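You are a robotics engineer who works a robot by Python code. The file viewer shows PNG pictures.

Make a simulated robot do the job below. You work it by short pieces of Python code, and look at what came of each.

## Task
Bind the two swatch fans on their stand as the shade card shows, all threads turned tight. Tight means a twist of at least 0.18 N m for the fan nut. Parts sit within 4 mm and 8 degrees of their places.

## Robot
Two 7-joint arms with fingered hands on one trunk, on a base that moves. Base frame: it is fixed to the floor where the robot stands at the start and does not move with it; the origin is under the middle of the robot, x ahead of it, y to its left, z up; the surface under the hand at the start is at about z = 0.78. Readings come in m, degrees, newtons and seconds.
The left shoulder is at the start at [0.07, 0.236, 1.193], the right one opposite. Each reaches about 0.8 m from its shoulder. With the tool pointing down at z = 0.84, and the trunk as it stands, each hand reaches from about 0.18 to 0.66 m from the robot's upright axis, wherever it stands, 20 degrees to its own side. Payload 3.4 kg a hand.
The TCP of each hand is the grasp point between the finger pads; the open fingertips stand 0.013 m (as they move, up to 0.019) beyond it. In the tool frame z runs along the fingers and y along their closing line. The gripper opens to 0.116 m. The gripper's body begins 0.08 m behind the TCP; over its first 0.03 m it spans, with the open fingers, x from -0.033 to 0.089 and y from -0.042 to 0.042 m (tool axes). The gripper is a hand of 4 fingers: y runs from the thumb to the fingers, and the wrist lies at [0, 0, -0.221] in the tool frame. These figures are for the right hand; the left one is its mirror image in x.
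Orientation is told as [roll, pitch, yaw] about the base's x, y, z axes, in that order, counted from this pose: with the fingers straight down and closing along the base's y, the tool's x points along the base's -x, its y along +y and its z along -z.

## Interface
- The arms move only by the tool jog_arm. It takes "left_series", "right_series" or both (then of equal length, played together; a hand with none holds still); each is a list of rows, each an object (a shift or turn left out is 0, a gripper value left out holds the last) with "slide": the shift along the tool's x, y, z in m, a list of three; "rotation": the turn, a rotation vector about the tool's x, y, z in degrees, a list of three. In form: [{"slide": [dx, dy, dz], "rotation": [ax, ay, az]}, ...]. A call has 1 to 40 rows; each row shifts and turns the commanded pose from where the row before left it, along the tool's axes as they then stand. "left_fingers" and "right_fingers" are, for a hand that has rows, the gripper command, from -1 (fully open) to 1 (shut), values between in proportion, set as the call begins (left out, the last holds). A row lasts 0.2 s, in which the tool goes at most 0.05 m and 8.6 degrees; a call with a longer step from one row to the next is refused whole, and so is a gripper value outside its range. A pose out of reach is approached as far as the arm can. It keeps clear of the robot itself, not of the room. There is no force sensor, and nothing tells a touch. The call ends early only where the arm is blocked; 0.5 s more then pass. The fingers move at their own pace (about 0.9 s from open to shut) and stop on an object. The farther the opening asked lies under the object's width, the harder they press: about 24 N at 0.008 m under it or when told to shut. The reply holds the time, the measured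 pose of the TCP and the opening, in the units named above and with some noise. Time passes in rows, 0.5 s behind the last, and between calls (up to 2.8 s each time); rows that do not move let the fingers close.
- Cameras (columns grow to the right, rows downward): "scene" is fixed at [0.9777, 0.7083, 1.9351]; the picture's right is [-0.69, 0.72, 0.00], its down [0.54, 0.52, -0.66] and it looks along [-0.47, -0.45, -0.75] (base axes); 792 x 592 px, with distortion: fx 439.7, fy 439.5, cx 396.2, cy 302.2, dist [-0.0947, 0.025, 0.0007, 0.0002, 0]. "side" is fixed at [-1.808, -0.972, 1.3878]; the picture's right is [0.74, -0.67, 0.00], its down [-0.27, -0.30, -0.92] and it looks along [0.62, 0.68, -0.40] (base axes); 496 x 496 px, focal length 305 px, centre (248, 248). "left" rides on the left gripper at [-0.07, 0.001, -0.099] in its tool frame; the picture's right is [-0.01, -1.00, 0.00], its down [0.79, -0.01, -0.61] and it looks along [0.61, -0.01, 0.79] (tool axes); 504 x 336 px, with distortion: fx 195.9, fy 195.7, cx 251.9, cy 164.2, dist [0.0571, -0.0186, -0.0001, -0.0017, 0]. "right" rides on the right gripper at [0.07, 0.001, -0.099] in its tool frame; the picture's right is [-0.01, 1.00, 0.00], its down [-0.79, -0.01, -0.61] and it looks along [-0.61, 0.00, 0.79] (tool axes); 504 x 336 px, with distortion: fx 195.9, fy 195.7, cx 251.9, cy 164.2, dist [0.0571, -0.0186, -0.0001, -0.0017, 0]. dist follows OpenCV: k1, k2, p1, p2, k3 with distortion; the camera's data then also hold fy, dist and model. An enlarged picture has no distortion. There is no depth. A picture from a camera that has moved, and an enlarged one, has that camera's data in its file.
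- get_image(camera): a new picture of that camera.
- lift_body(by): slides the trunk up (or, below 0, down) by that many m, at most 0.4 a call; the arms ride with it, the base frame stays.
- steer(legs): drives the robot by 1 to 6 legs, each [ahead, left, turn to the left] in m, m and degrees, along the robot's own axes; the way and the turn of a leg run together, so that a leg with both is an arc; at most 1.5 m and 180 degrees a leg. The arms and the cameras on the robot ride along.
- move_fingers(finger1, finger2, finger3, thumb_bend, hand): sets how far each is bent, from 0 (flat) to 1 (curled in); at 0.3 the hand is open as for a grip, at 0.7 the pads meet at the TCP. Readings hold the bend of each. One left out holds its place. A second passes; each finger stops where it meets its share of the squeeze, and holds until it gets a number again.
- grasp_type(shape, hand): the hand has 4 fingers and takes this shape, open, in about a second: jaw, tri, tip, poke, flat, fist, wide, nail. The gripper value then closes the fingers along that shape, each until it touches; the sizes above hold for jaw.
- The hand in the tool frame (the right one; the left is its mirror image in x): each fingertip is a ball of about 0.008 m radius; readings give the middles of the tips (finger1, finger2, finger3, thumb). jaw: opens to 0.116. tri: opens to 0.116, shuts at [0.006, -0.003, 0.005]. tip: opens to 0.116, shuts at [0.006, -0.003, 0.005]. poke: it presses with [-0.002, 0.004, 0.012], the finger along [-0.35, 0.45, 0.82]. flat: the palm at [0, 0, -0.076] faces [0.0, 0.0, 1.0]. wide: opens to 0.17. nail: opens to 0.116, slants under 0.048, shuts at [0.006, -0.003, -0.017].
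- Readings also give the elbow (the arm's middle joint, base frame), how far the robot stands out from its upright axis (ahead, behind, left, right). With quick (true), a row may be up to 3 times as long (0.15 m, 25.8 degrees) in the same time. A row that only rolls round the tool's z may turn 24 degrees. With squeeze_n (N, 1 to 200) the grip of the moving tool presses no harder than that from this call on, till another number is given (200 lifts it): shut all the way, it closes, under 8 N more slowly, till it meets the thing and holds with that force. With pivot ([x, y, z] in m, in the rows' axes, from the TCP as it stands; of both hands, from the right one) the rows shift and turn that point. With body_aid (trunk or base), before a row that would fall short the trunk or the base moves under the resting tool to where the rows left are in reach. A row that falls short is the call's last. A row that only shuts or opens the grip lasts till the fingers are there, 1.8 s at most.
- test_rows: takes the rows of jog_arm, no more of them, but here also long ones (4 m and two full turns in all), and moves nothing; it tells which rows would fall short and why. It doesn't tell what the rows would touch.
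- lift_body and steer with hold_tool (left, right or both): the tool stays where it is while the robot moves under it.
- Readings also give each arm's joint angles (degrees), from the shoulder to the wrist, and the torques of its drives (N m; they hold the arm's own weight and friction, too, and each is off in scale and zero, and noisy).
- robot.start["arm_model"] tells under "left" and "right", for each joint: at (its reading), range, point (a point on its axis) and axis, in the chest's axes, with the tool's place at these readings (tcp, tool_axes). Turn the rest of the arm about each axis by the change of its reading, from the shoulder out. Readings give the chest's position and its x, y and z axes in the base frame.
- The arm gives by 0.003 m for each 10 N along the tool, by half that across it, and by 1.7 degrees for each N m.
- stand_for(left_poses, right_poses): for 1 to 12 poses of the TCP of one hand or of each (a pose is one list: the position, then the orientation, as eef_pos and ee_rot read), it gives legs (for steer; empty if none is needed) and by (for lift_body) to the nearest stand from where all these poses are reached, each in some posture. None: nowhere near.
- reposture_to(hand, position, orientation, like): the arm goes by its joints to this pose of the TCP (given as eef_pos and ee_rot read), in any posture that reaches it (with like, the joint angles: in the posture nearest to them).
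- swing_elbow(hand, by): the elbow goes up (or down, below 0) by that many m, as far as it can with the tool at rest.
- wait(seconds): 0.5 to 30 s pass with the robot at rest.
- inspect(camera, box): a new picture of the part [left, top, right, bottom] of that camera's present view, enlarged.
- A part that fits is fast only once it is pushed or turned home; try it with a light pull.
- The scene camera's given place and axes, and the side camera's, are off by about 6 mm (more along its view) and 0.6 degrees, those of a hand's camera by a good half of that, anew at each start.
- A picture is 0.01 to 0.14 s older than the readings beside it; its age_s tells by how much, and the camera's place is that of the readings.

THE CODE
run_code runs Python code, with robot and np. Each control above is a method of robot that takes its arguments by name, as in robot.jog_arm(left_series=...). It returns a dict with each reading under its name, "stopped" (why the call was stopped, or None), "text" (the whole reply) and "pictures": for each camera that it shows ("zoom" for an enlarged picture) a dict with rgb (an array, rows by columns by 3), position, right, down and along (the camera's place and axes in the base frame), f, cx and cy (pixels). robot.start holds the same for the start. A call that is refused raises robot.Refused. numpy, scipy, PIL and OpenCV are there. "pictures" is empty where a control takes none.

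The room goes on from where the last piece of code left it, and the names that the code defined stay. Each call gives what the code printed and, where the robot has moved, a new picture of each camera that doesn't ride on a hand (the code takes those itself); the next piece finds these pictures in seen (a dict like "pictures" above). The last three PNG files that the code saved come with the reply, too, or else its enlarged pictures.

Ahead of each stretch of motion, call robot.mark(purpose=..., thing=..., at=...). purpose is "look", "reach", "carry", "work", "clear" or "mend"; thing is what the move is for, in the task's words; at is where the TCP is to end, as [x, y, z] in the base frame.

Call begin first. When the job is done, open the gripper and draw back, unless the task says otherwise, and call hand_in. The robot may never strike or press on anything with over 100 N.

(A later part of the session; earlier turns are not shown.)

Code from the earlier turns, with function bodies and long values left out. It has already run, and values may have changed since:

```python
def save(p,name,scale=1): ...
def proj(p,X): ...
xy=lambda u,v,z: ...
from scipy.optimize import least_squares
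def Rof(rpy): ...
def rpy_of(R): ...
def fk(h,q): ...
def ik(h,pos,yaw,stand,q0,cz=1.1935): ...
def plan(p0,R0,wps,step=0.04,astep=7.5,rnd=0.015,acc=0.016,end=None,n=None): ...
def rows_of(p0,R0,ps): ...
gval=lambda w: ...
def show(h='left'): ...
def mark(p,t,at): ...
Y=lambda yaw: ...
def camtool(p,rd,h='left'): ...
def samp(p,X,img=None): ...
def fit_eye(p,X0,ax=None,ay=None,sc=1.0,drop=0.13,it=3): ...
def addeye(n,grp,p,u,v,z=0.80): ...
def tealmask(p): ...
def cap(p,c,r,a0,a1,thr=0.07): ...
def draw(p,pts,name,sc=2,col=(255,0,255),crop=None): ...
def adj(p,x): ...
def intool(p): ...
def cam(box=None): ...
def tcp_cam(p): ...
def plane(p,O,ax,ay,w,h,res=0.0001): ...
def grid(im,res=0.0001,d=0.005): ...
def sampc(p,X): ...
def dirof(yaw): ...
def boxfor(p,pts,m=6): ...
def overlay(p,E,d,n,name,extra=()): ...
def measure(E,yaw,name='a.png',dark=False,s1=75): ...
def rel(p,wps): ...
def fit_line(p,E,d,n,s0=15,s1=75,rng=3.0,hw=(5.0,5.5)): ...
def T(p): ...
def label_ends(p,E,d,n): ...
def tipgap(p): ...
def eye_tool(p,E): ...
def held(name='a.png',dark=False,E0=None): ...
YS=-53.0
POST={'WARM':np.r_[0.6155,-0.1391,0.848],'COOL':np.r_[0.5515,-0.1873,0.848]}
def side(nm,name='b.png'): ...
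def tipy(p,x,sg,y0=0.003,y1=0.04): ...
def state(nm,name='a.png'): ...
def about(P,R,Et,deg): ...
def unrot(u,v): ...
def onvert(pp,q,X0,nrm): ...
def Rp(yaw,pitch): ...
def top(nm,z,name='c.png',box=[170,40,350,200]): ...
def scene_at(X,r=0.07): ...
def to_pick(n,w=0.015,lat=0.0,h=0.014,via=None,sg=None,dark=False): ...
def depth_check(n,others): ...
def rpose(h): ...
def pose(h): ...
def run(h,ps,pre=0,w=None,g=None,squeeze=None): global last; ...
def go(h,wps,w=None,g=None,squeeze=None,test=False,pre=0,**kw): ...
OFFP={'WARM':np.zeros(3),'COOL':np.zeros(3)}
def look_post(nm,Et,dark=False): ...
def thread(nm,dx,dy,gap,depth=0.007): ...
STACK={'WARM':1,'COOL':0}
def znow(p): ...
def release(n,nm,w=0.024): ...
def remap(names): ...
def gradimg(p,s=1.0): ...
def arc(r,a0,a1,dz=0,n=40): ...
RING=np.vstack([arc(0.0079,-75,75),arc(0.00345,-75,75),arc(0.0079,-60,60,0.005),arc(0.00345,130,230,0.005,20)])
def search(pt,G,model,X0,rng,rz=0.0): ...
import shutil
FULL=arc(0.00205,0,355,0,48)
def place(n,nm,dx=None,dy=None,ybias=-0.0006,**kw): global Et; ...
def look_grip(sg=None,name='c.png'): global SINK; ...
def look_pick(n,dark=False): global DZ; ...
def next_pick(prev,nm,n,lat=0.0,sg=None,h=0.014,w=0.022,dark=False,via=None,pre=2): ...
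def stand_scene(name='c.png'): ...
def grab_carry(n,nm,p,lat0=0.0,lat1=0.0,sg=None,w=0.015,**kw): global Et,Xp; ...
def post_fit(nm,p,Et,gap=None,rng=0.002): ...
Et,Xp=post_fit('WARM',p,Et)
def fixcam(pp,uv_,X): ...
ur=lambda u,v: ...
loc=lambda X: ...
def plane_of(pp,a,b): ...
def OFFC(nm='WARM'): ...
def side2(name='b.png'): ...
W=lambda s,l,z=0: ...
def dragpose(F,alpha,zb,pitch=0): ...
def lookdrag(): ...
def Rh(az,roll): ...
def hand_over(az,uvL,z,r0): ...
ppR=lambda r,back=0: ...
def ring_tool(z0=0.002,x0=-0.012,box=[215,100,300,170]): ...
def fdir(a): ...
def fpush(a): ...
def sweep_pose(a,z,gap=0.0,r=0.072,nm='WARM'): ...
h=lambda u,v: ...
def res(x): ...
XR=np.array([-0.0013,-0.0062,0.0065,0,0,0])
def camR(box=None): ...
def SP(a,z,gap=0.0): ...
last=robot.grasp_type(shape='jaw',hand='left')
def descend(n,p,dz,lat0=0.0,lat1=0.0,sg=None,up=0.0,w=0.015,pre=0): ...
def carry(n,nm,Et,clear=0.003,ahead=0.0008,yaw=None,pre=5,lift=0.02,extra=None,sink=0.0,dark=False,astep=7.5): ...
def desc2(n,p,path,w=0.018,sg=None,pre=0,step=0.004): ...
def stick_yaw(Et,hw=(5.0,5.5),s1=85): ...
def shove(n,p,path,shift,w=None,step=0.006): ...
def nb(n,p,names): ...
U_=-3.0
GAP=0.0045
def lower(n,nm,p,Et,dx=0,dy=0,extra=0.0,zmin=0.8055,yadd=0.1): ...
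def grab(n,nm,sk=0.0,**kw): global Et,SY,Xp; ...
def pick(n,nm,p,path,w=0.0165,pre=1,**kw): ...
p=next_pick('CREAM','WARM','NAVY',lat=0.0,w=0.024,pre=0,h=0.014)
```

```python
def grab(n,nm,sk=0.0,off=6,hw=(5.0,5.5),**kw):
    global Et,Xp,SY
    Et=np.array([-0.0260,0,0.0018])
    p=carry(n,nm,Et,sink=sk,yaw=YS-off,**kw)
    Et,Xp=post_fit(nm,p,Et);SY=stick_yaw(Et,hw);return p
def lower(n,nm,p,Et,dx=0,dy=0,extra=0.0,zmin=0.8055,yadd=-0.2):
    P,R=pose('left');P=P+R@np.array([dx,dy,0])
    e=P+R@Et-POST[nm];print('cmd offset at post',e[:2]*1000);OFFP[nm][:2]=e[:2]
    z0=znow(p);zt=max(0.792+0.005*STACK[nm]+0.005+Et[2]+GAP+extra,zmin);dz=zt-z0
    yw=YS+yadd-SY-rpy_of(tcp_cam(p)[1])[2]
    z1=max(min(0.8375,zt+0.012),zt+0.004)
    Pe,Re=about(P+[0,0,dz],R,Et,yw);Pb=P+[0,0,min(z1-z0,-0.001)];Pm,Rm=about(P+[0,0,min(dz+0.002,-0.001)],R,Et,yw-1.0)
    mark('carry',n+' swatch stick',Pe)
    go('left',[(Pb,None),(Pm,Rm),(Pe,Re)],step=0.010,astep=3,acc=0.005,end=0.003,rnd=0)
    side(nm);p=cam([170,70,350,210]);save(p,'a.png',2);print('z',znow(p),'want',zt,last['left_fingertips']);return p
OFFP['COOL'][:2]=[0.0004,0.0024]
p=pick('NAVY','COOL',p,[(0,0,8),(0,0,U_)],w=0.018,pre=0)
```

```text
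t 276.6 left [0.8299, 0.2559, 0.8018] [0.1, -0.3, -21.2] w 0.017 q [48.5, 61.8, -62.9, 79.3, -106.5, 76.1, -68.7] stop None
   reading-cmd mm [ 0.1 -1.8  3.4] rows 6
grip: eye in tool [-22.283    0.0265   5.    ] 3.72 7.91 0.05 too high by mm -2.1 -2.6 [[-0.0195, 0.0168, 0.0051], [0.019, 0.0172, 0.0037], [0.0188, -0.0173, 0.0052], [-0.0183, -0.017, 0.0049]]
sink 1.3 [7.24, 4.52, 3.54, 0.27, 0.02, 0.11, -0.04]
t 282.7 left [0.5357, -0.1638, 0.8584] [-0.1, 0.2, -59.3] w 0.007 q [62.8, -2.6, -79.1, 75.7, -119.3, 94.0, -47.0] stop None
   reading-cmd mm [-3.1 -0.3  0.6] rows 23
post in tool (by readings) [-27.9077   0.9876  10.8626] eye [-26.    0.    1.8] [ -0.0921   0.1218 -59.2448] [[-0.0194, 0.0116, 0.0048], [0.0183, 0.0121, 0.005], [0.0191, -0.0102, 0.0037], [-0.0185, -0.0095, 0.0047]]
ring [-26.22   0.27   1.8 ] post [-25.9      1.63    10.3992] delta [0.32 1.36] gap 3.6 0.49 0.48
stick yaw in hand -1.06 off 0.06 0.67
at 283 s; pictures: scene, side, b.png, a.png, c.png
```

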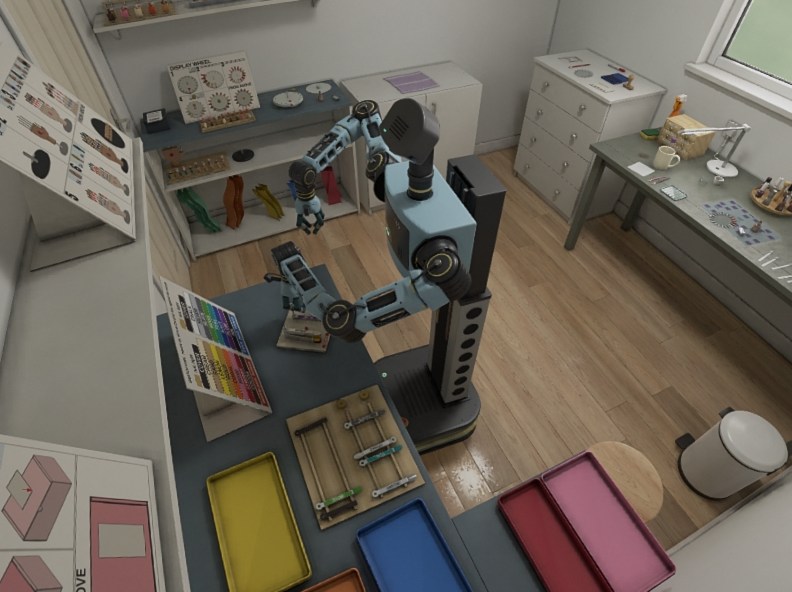

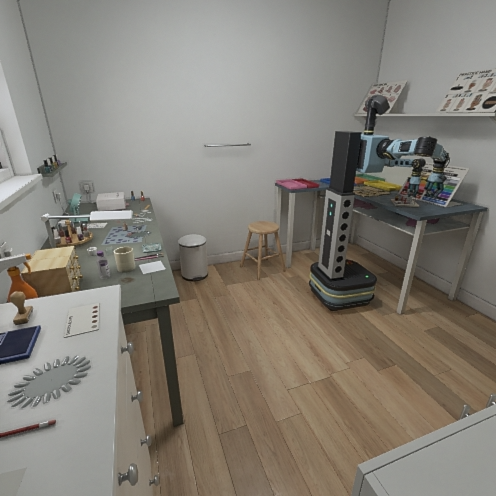

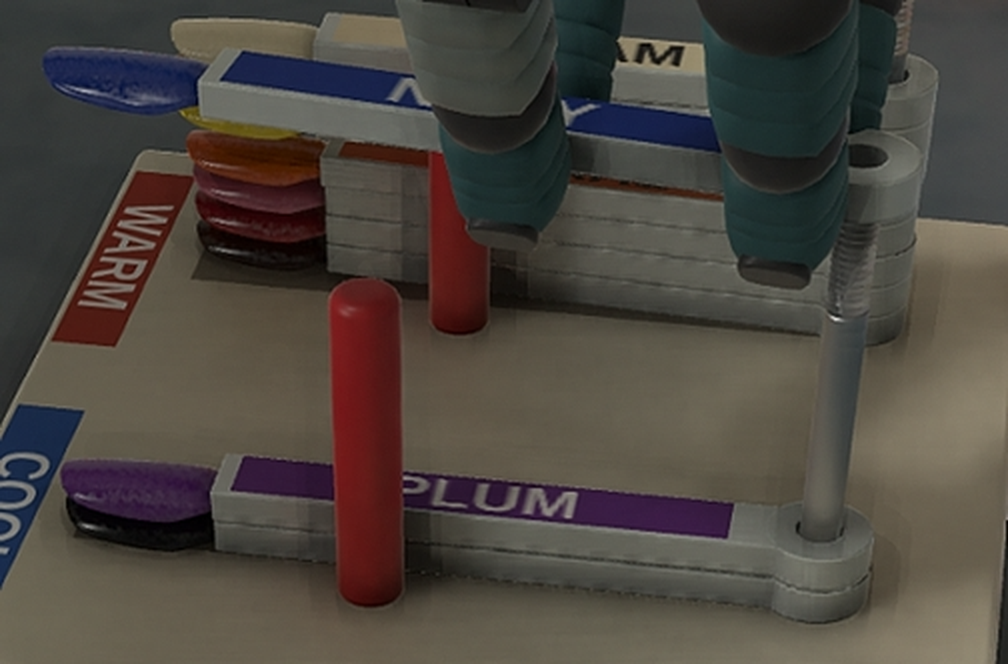

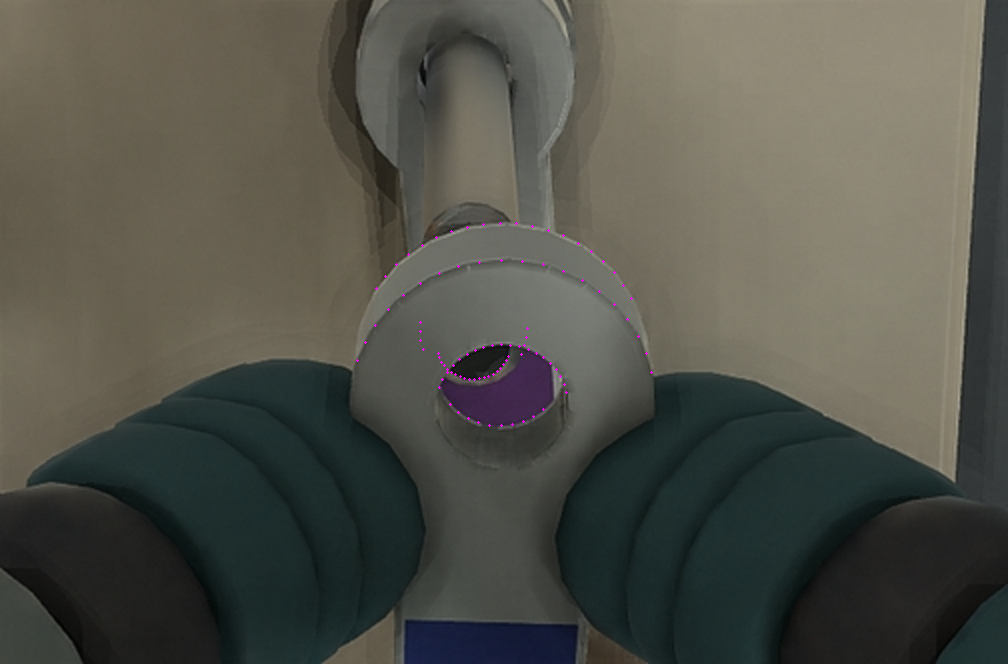

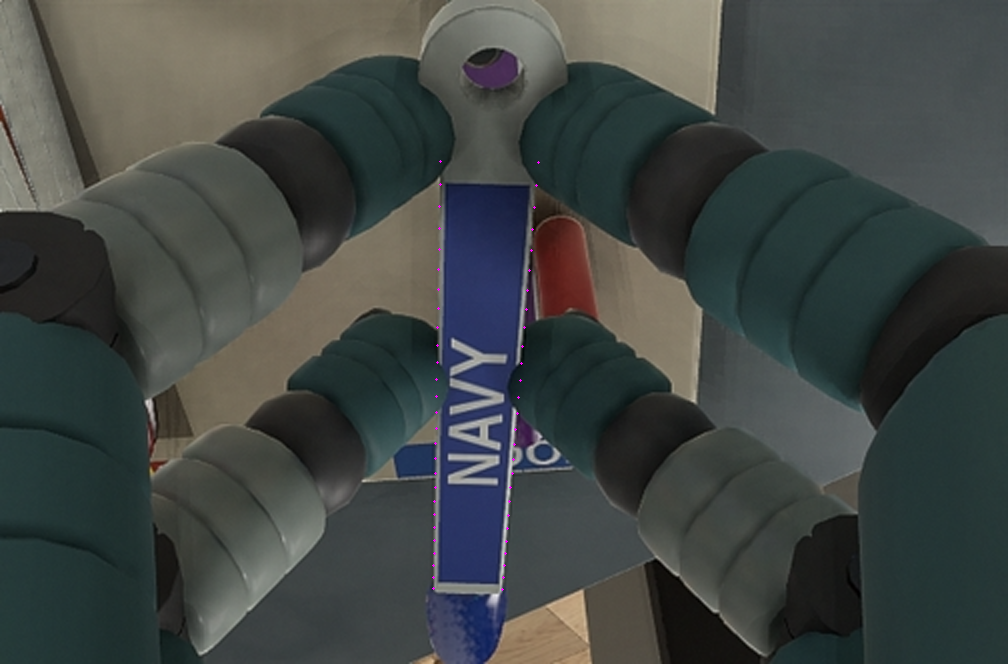

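```python
p=place('NAVY','COOL',dx=0.0004,dy=0.0007,extra=0.0)
```

```text
t 284.2 left [0.538, -0.1633, 0.849] [-0.1, 0.2, -59.3] w 0.0045 q [62.1, -2.4, -79.9, 74.7, -119.7, 92.6, -47.8] stop None
   reading-cmd mm [-1.2 -0.5  1.8] rows 5
post in tool (by readings) [-27.3118  -1.0273  -0.7408] eye [-26.22   0.27   1.8 ] [ -0.1968   0.242  -59.3545] [[-0.0192, 0.0076, 0.0026], [0.0189, 0.009, 0.003], [0.0185, -0.0075, 0.0035], [-0.0179, -0.0076, 0.0043]]
threaded: ring moved [-0.93 -0.89] post-ring [ 1.39 -1.09 -1.88] 0.45 0.35
Traceback (most recent call last):
  File "code131", line 1, in <module>
    p=place('NAVY','COOL',dx=0.0004,dy=0.0007,extra=0.0)
  File "code53", line 11, in place
    assert np.linalg.norm((E-Et)[:2])<0.0009,'look'
           ^^^^^^^^^^^^^^^^^^^^^^^^^^^^^^^^^
AssertionError: look
at 284 s; pictures: scene, side, a.png, b.png, c.png
```

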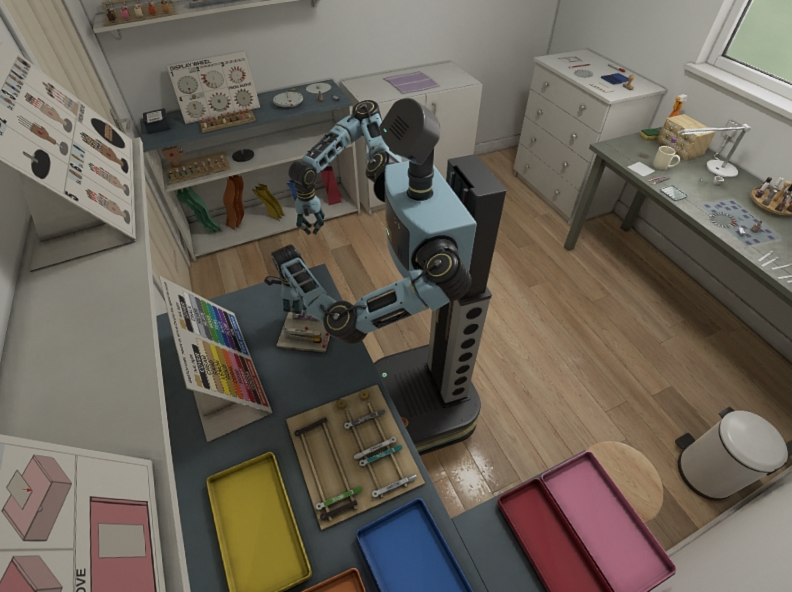

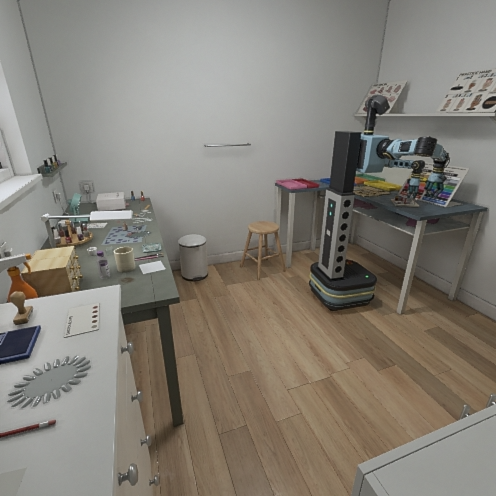

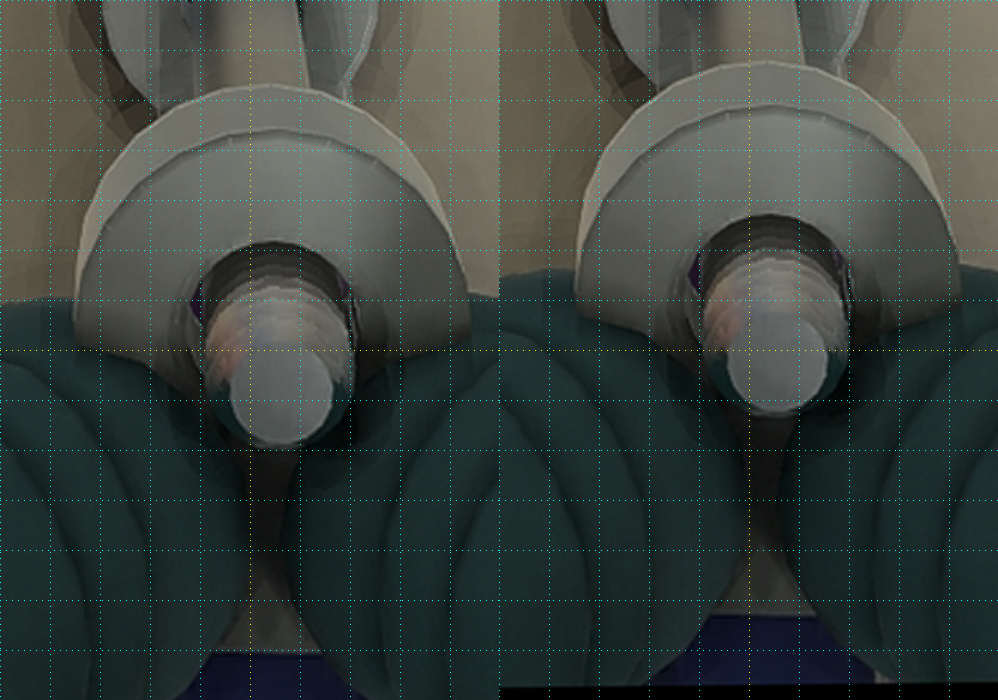

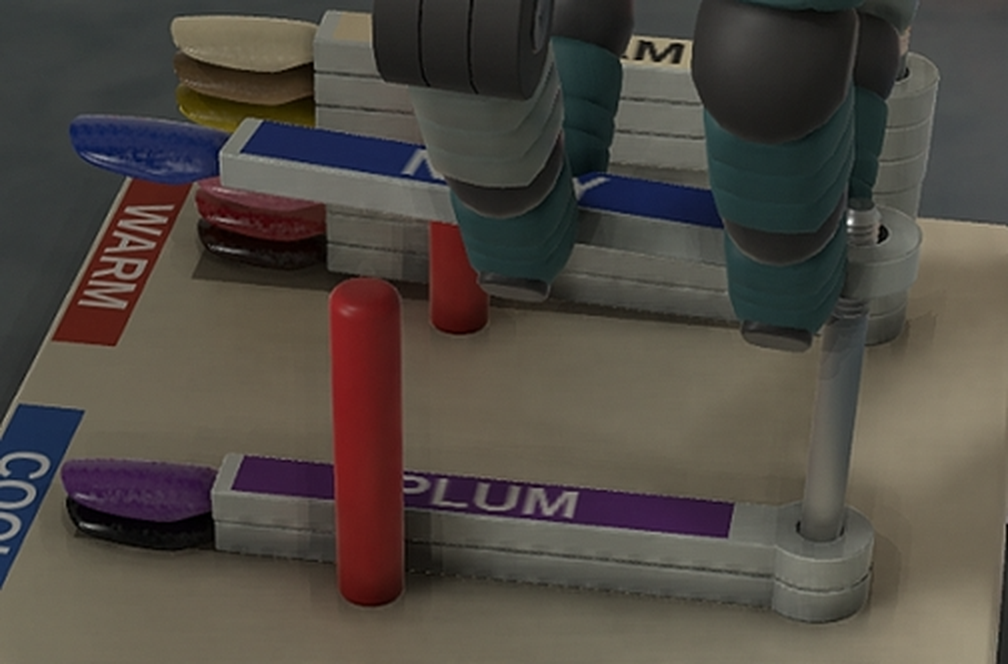

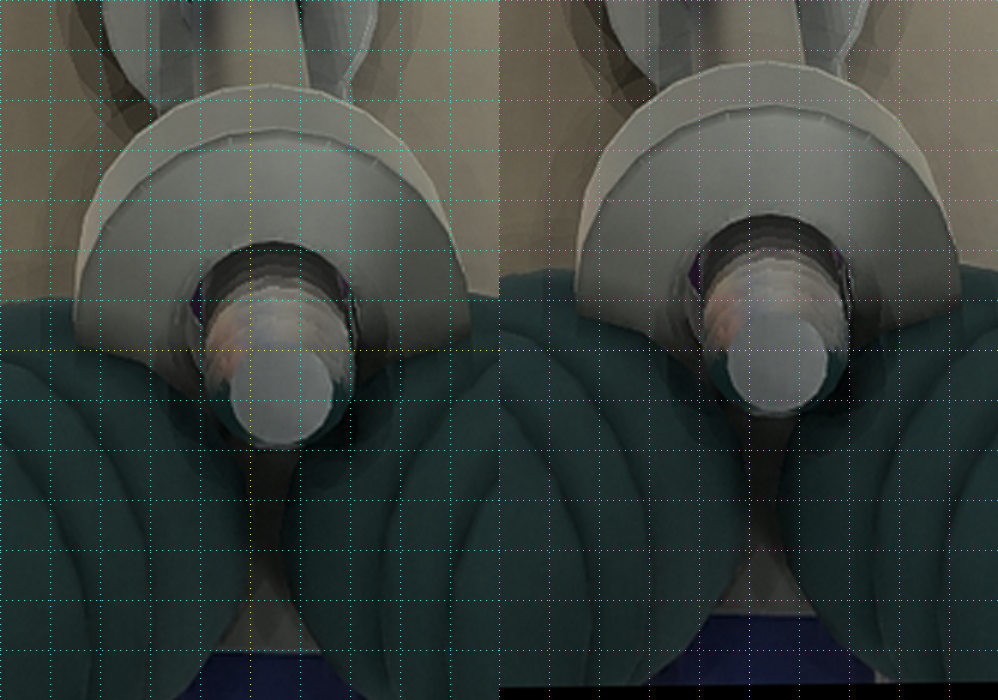

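```python
print(last['left_bend'])
BEND=0.679
last=robot.move_fingers(finger1=BEND,finger2=BEND,finger3=BEND,thumb_bend=BEND,hand='left')
print(last['left_bend'],last['left_fingertips'],last['left_gripper_width'],last['stopped'])
p=look_post('COOL',Et)
pt=T(p);G=gradimg(p);E,s=search(pt,G,RING[[*range(0,40),*range(80,120)]],Et,0.002)
X,s2=search(pt,G,FULL,np.r_[E[:2],znow(p)-POST['COOL'][2]],0.0015)
print('ring moved',np.round((E-Et)[:2]*1000,2),'post-ring',np.round((X-E)*1000,2),round(s,2),round(s2,2))
SY=stick_yaw(E)
```

```text
[0.7, 0.7, 0.71, 0.69]
[0.68, 0.67, 0.68, 0.67] [[-0.0193, 0.0121, 0.0042], [0.019, 0.0125, 0.0039], [0.0188, -0.0119, 0.0041], [-0.018, -0.0127, 0.0043]] 0.0089 None
post in tool (by readings) [-26.8351  -1.3225  -0.659 ] eye [-26.22   0.27   1.8 ] [ -0.2041   0.2134 -59.3276] [[-0.0193, 0.0121, 0.0042], [0.019, 0.0125, 0.0039], [0.0188, -0.0119, 0.0041], [-0.018, -0.0127, 0.0043]]
ring moved [-0.93 -1.04] post-ring [-1.64  0.43 -1.84] 0.26 0.39
stick yaw in hand -2.17 off 0.58 0.43
at 285 s; pictures: scene, side, a.png, b.png, c.png
```

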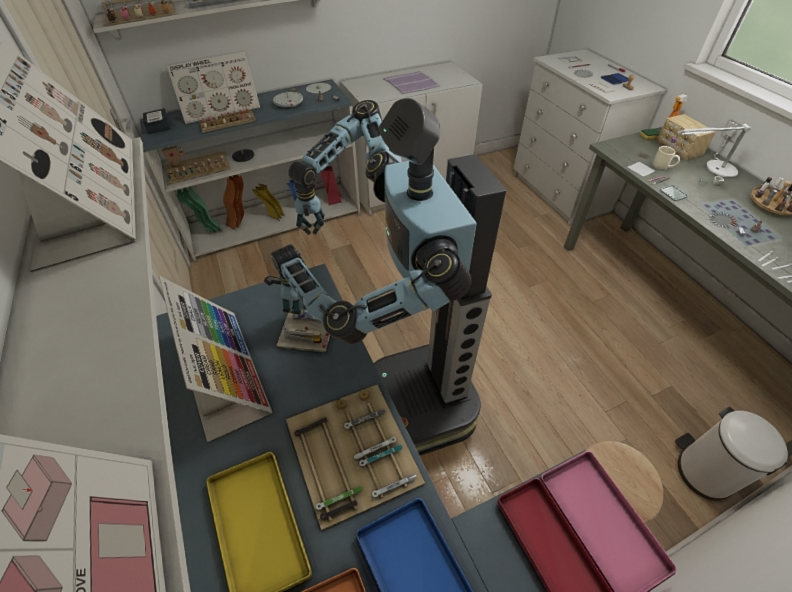

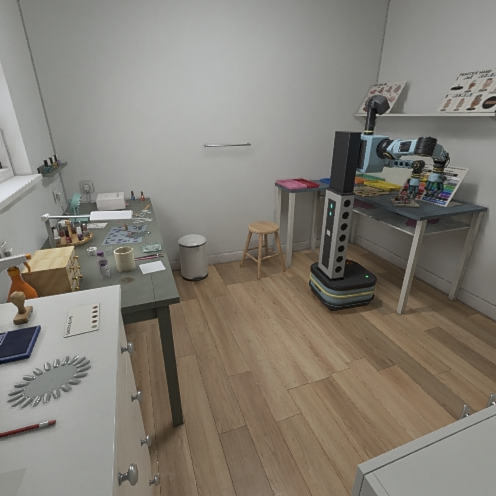

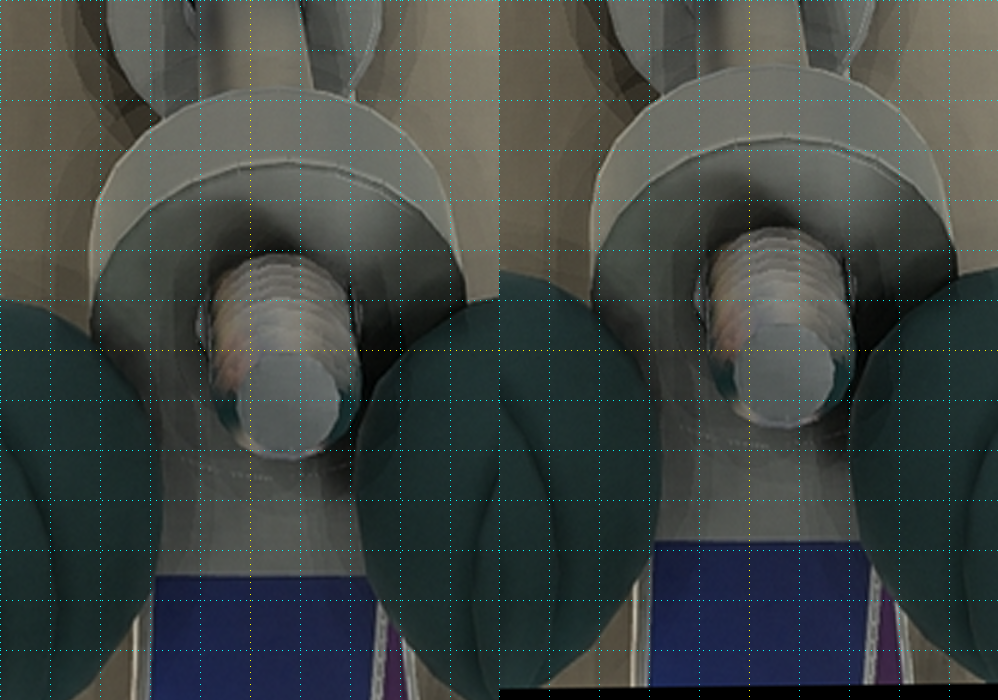

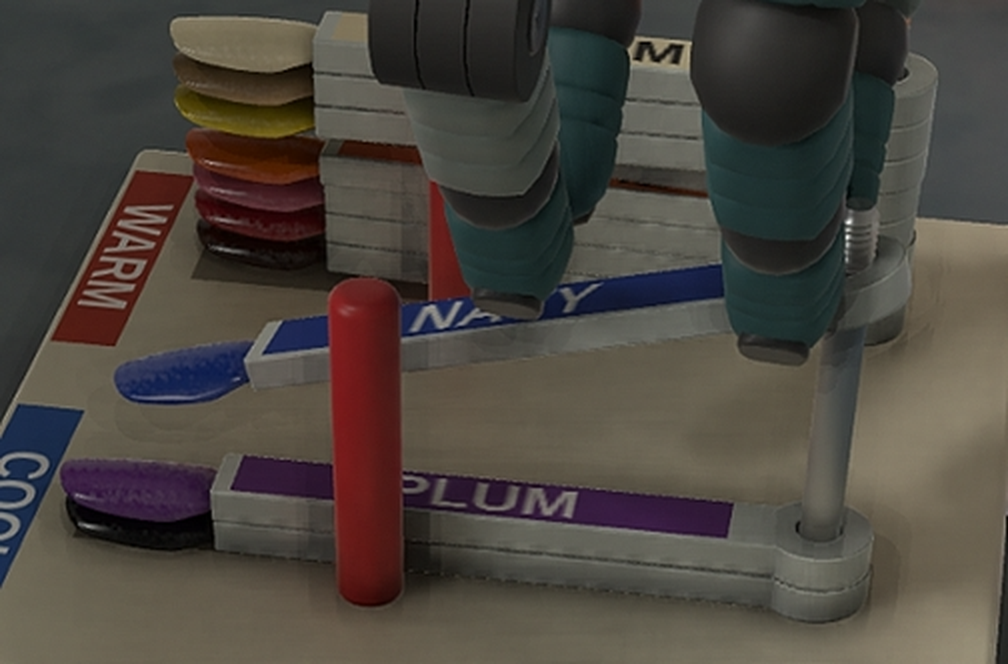

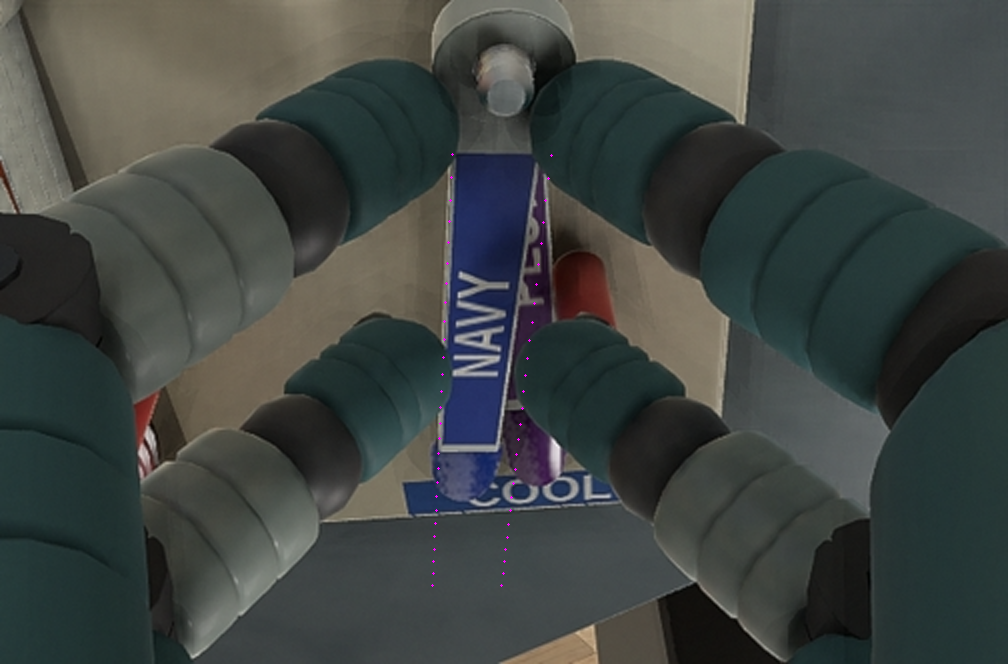

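```python
P,R=pose('left');A_=P+R@np.array([-0.0065,-0.0013,0])+[0,0,0.003];B_=A_.copy();B_[2]=0.830
mark('mend','NAVY swatch stick',B_)
ps=[(P+R@np.array([-0.002,-0.001,0])+[0,0,0.003],R),(A_,R)]+plan(A_,R,[(B_,None)],step=0.005,acc=0.004,rnd=0)
run('left',ps)
side('COOL');p=cam([170,70,350,210]);save(p,'a.png',2);print(znow(p),last['left_fingertips'],last['left_joint torques'])
```

```text
t 287.2 left [0.5413, -0.1689, 0.8388] [0.3, 0.7, -59.6] w 0.0115 q [61.2, -5.0, -79.4, 69.8, -121.3, 92.0, -50.1] stop None
   reading-cmd mm [-0.2  0.2  8.8] rows 7
0.8387995773798134 [[-0.0187, 0.0133, 0.0047], [0.0193, 0.0086, 0.0005], [0.0191, -0.0115, 0.0051], [-0.0165, -0.0134, 0.0055]] [4.02, -2.86, 0.02, 0.3, 0.47, -1.51, 0.04]
at 287 s; pictures: scene, side, b.png, a.png
```

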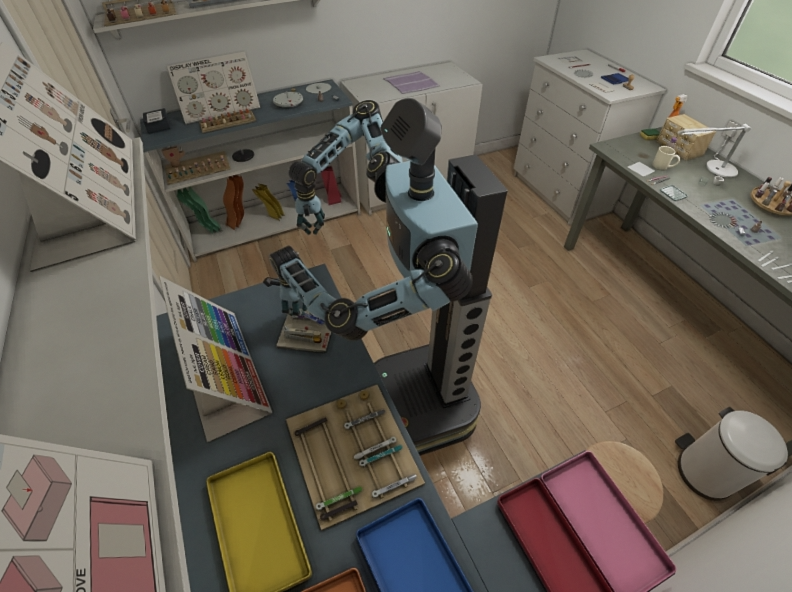

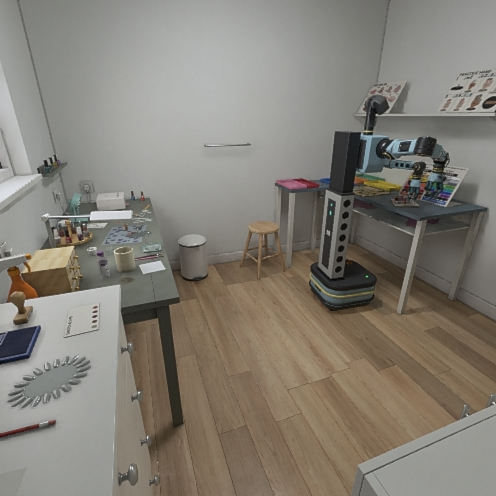

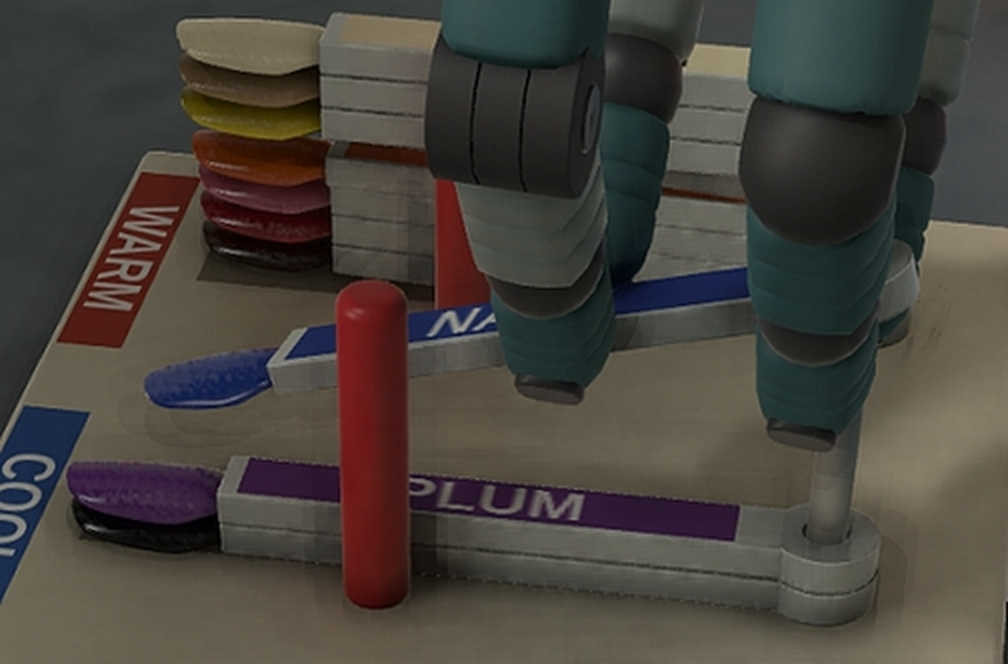

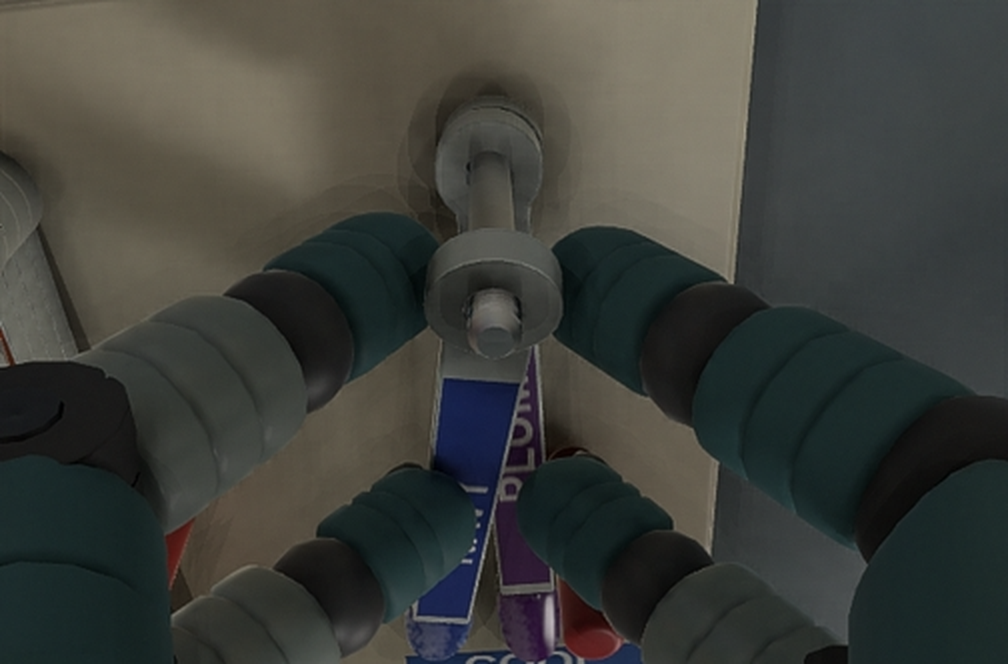

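```python
P,R=pose('left');Q=P+[0,0,0.014]
run('left',[(P+[0,0,0.007],R),(P+[0,0,0.011],R),(Q,R)],w=0.03)
prs=side('COOL');p=cam([170,70,350,210]);save(p,'a.png',2);print(znow(p),last['left_fingertips'],last['left_joint torques'])
```

```text
t 288.4 left [0.5397, -0.1694, 0.8454] [0.0, 0.2, -59.4] w 0.0297 q [61.5, -4.0, -79.0, 72.1, -120.9, 92.5, -49.1] stop None
   reading-cmd mm [-1.8 -0.3  1.4] rows 3
0.844853860080992 [[-0.0186, 0.0237, 0.0049], [0.0189, 0.024, 0.0053], [0.0192, -0.0225, 0.0054], [-0.0186, -0.0226, 0.0046]] [12.14, -3.7, 4.71, 2.32, 0.06, 0.0, -0.04]
at 288 s; pictures: scene, side, b.png, a.png
```

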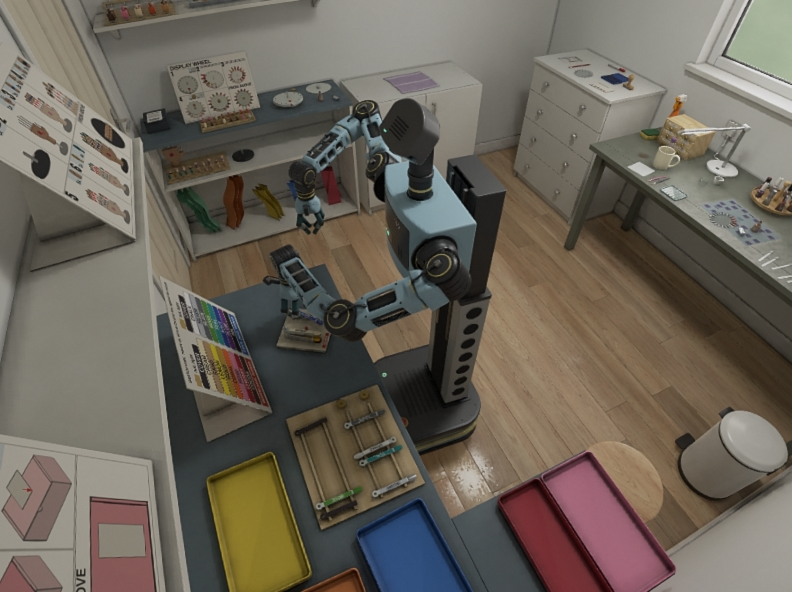

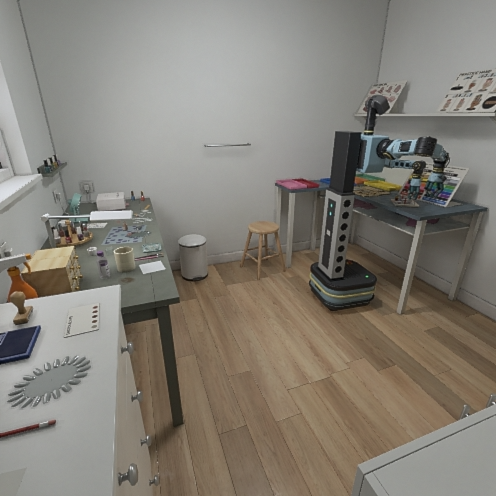

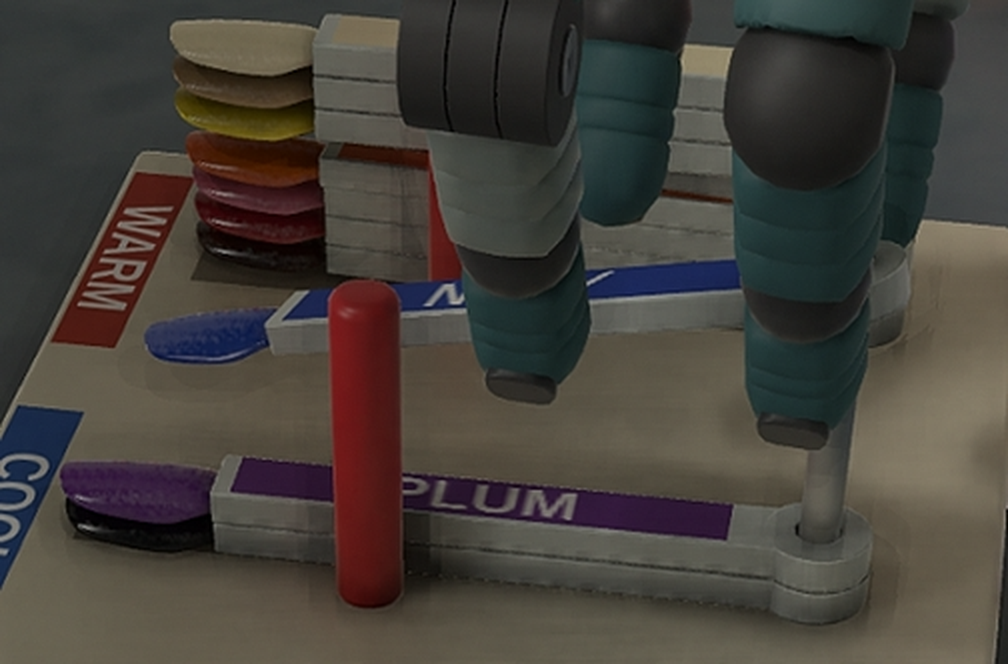

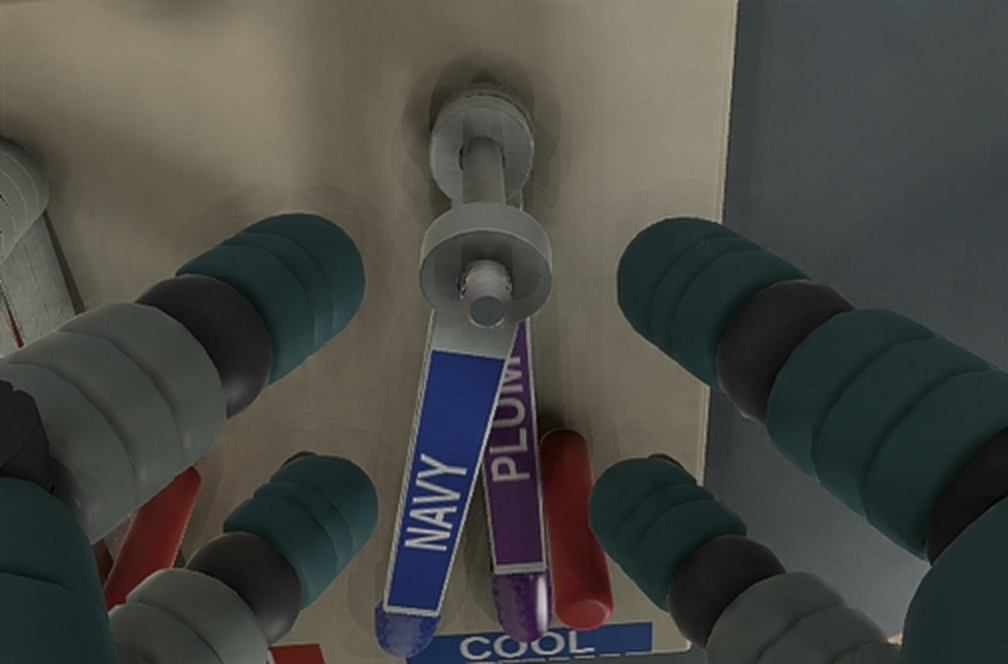

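```python
pr=adj(prs,XR);Hh,Ww=pr['rgb'].shape[:2]
hr=lambda u,v:(Ww-1-h(u,v)[0],Hh-1-h(u,v)[1])
PC=POST['COOL']
pl=fixcam(p,h(487,310),PC)
def spt(x,s,l,dz=0):
    R=Rp(x[1],x[2]);return np.r_[PC[:2],x[0]]+R@np.array([s,l,dz])
xP=[0.802,YS,0]
print(proj(pl,spt(xP,0.09,0.0055))*2,proj(pl,spt(xP,0.09,-0.0055))*2)
pr=fixcam(pr,hr(213,491),spt(xP,0.09,-0.0055))
def res(x):
    r=[]
    r+=list(proj(pl,spt(x,0.09,0.0055))[0]-h(383,612));r+=list(proj(pl,spt(x,0.09,-0.0055))[0]-h(440,617))
    r+=list(proj(pl,spt(x,0.013,0.005))[0]-h(433,350));r+=list(proj(pl,spt(x,0.013,-0.005))[0]-h(503,358))
    r+=list(proj(pl,spt(x,-0.008,0.0))[0]-h(487,228))
    r+=list(proj(pr,spt(x,0.09,-0.0055))[0]-hr(267,324));r+=list(proj(pr,spt(x,0.09,0.0055))[0]-hr(300,290))
    r+=[proj(pr,spt(x,-0.008,0.0))[0][1]-hr(905,258)[1]]
    return np.array(r)
s=least_squares(res,[0.84,-66,13],x_scale=[0.001,1,1]);print(s.x,np.round(s.fun,1));xN=s.x
print(tcp_cam(pl)[0],tcp_cam(p)[0],pose('left')[0])
```

```text
[[493.6008 573.8605]] [[545.6285 570.2958]]
[  0.841  -67.1877  15.5352] [ 1.2 -0.7  0.5 -0.3 -0.4 -1.1  2.5 -0.3  5.2  0.4 -0.6  0.6 -0.2  0.6 -0.1]
[ 0.5404 -0.171   0.8444] [ 0.5402 -0.1703  0.8448] [ 0.5415 -0.1691  0.844 ]
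at 288 s; pictures: none, as the robot has not moved
```

```python
RN=Rp(xN[1],xN[2]);EN=np.r_[PC[:2],xN[0]];EtR=np.array([-0.021,0.0,0.0019])
GN=EN-RN@EtR
wps=rel(pl,[(GN,RN)])
print(go('left',wps,test=True))
mark('mend','NAVY swatch stick',GN)
go('left',wps,w=0.024,astep=5,step=0.02,acc=0.012)
prs=side('COOL');p=cam([170,70,350,210]);save(p,'a.png',2);print(last['left_fingertips'],last['left_joint torques'])
pe=T(cam([215,85,300,155]));G=gradimg(pe)
E,s=search(pe,G,RING[[*range(0,40)]],EtR,0.003);print(E*1000,s)
SY=stick_yaw(E)
```

```text
every row is in reach
left fingertips at the last pose, as now bent (base frame): [[0.573, -0.176, 0.838], [0.558, -0.142, 0.828], [0.515, -0.161, 0.828], [0.529, -0.194, 0.838]]
t 289.8 left [0.5428, -0.1663, 0.8386] [0.1, -15.4, -67.2] w 0.0226 q [58.9, 7.3, -83.1, 90.7, -131.2, 81.0, -48.2] stop None
   reading-cmd mm [-1.6  0.2  1.9] rows 5
[[-0.0191, 0.0204, 0.0056], [0.0186, 0.02, 0.0052], [0.0189, -0.0201, 0.0039], [-0.0189, -0.0199, 0.0049]] [10.63, -2.44, 4.87, 2.68, -0.2, -0.18, -0.01]
[-21.02   0.47   1.9 ] 0.43617989059655804
stick yaw in hand -0.49 off 0.07 0.65
at 290 s; pictures: scene, side, b.png, a.png, c.png
```

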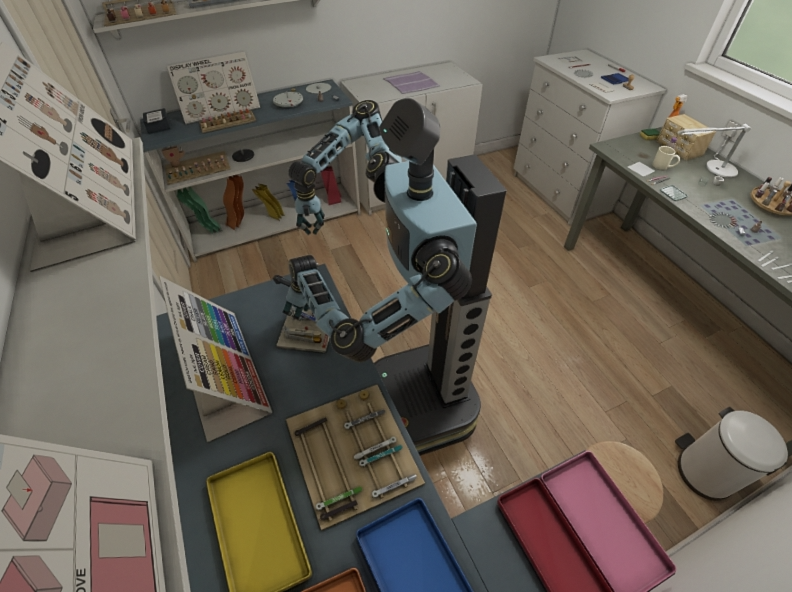

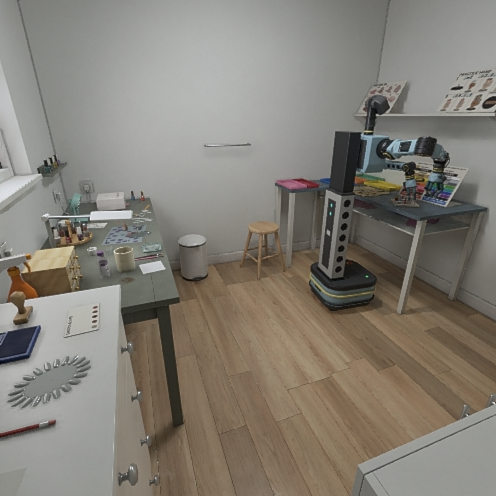

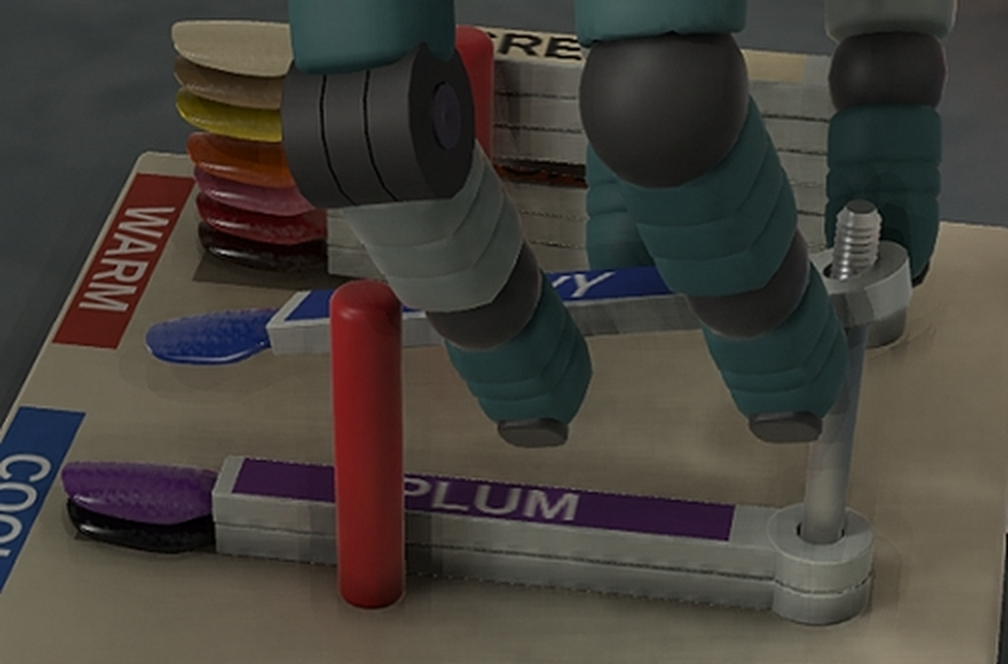

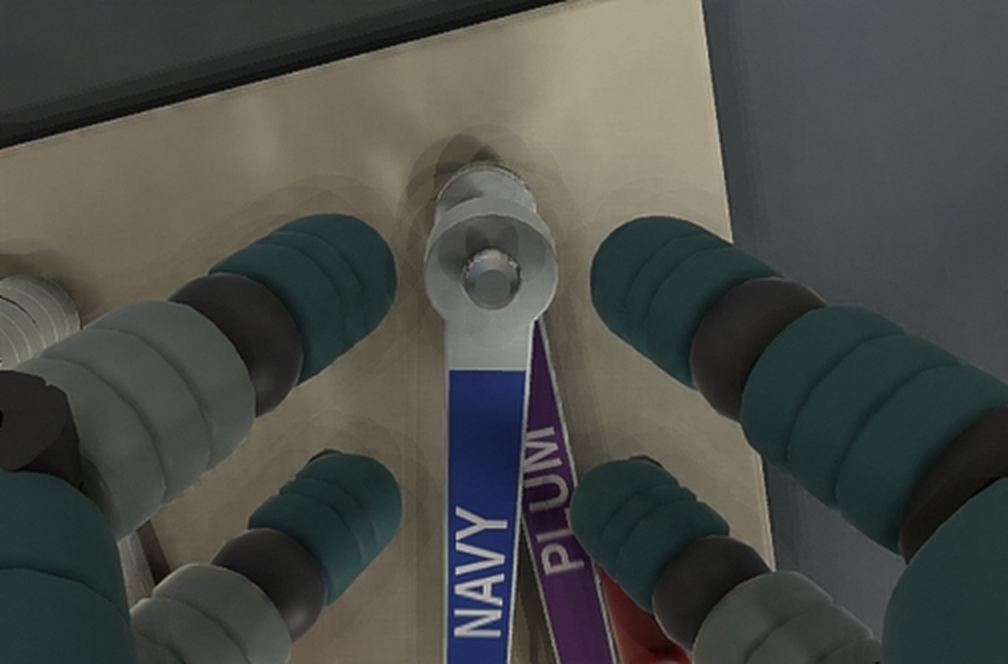

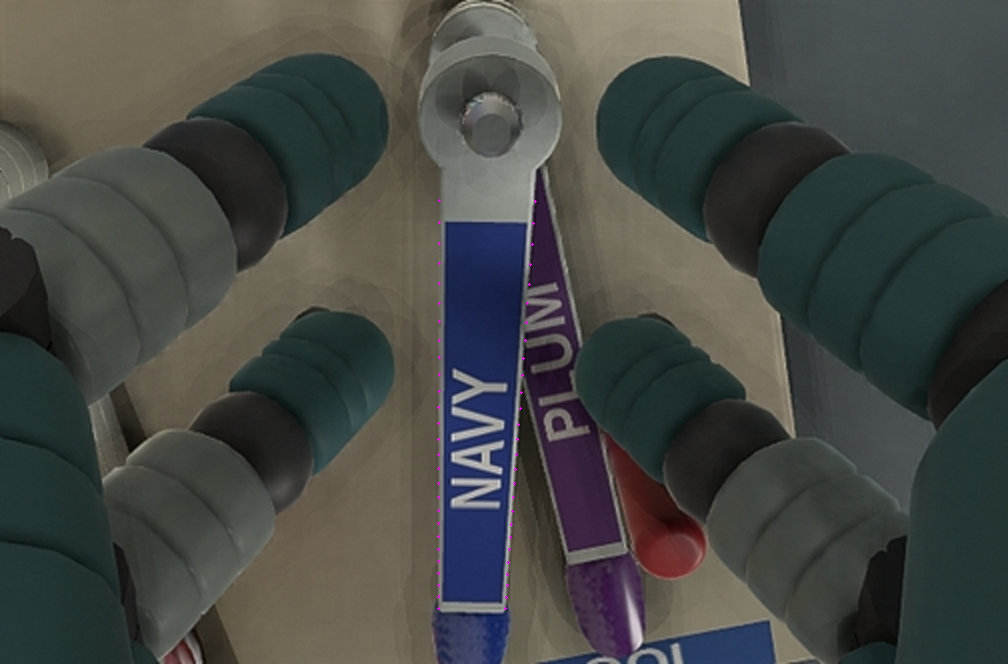

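```python
def bend(near,far):
    global last
    last=robot.move_fingers(finger1=near,thumb_bend=near,finger2=far,finger3=far,hand='left');print(last['left_bend'],last['left_fingertips'],last['left_gripper_width'])
bend(0.670,0.685)
prs=side('COOL');p=cam([170,70,350,210]);save(p,'a.png',2)
pe=T(cam([215,85,300,155]));G=gradimg(pe)
E,s=search(pe,G,RING[[*range(0,40)]],EtR,0.003);print(E*1000,s)
SY=stick_yaw(E)
```

```text
[0.64, 0.66, 0.65, 0.66] [[-0.0188, 0.0161, 0.0054], [0.0194, 0.0144, 0.0046], [0.019, -0.0154, 0.0043], [-0.019, -0.012, 0.0029]] 0.0133
[-21.28   1.48   1.9 ] 0.5088239169715066
stick yaw in hand 1.06 off 1.44 0.34
at 291 s; pictures: scene, side, b.png, a.png, c.png
```

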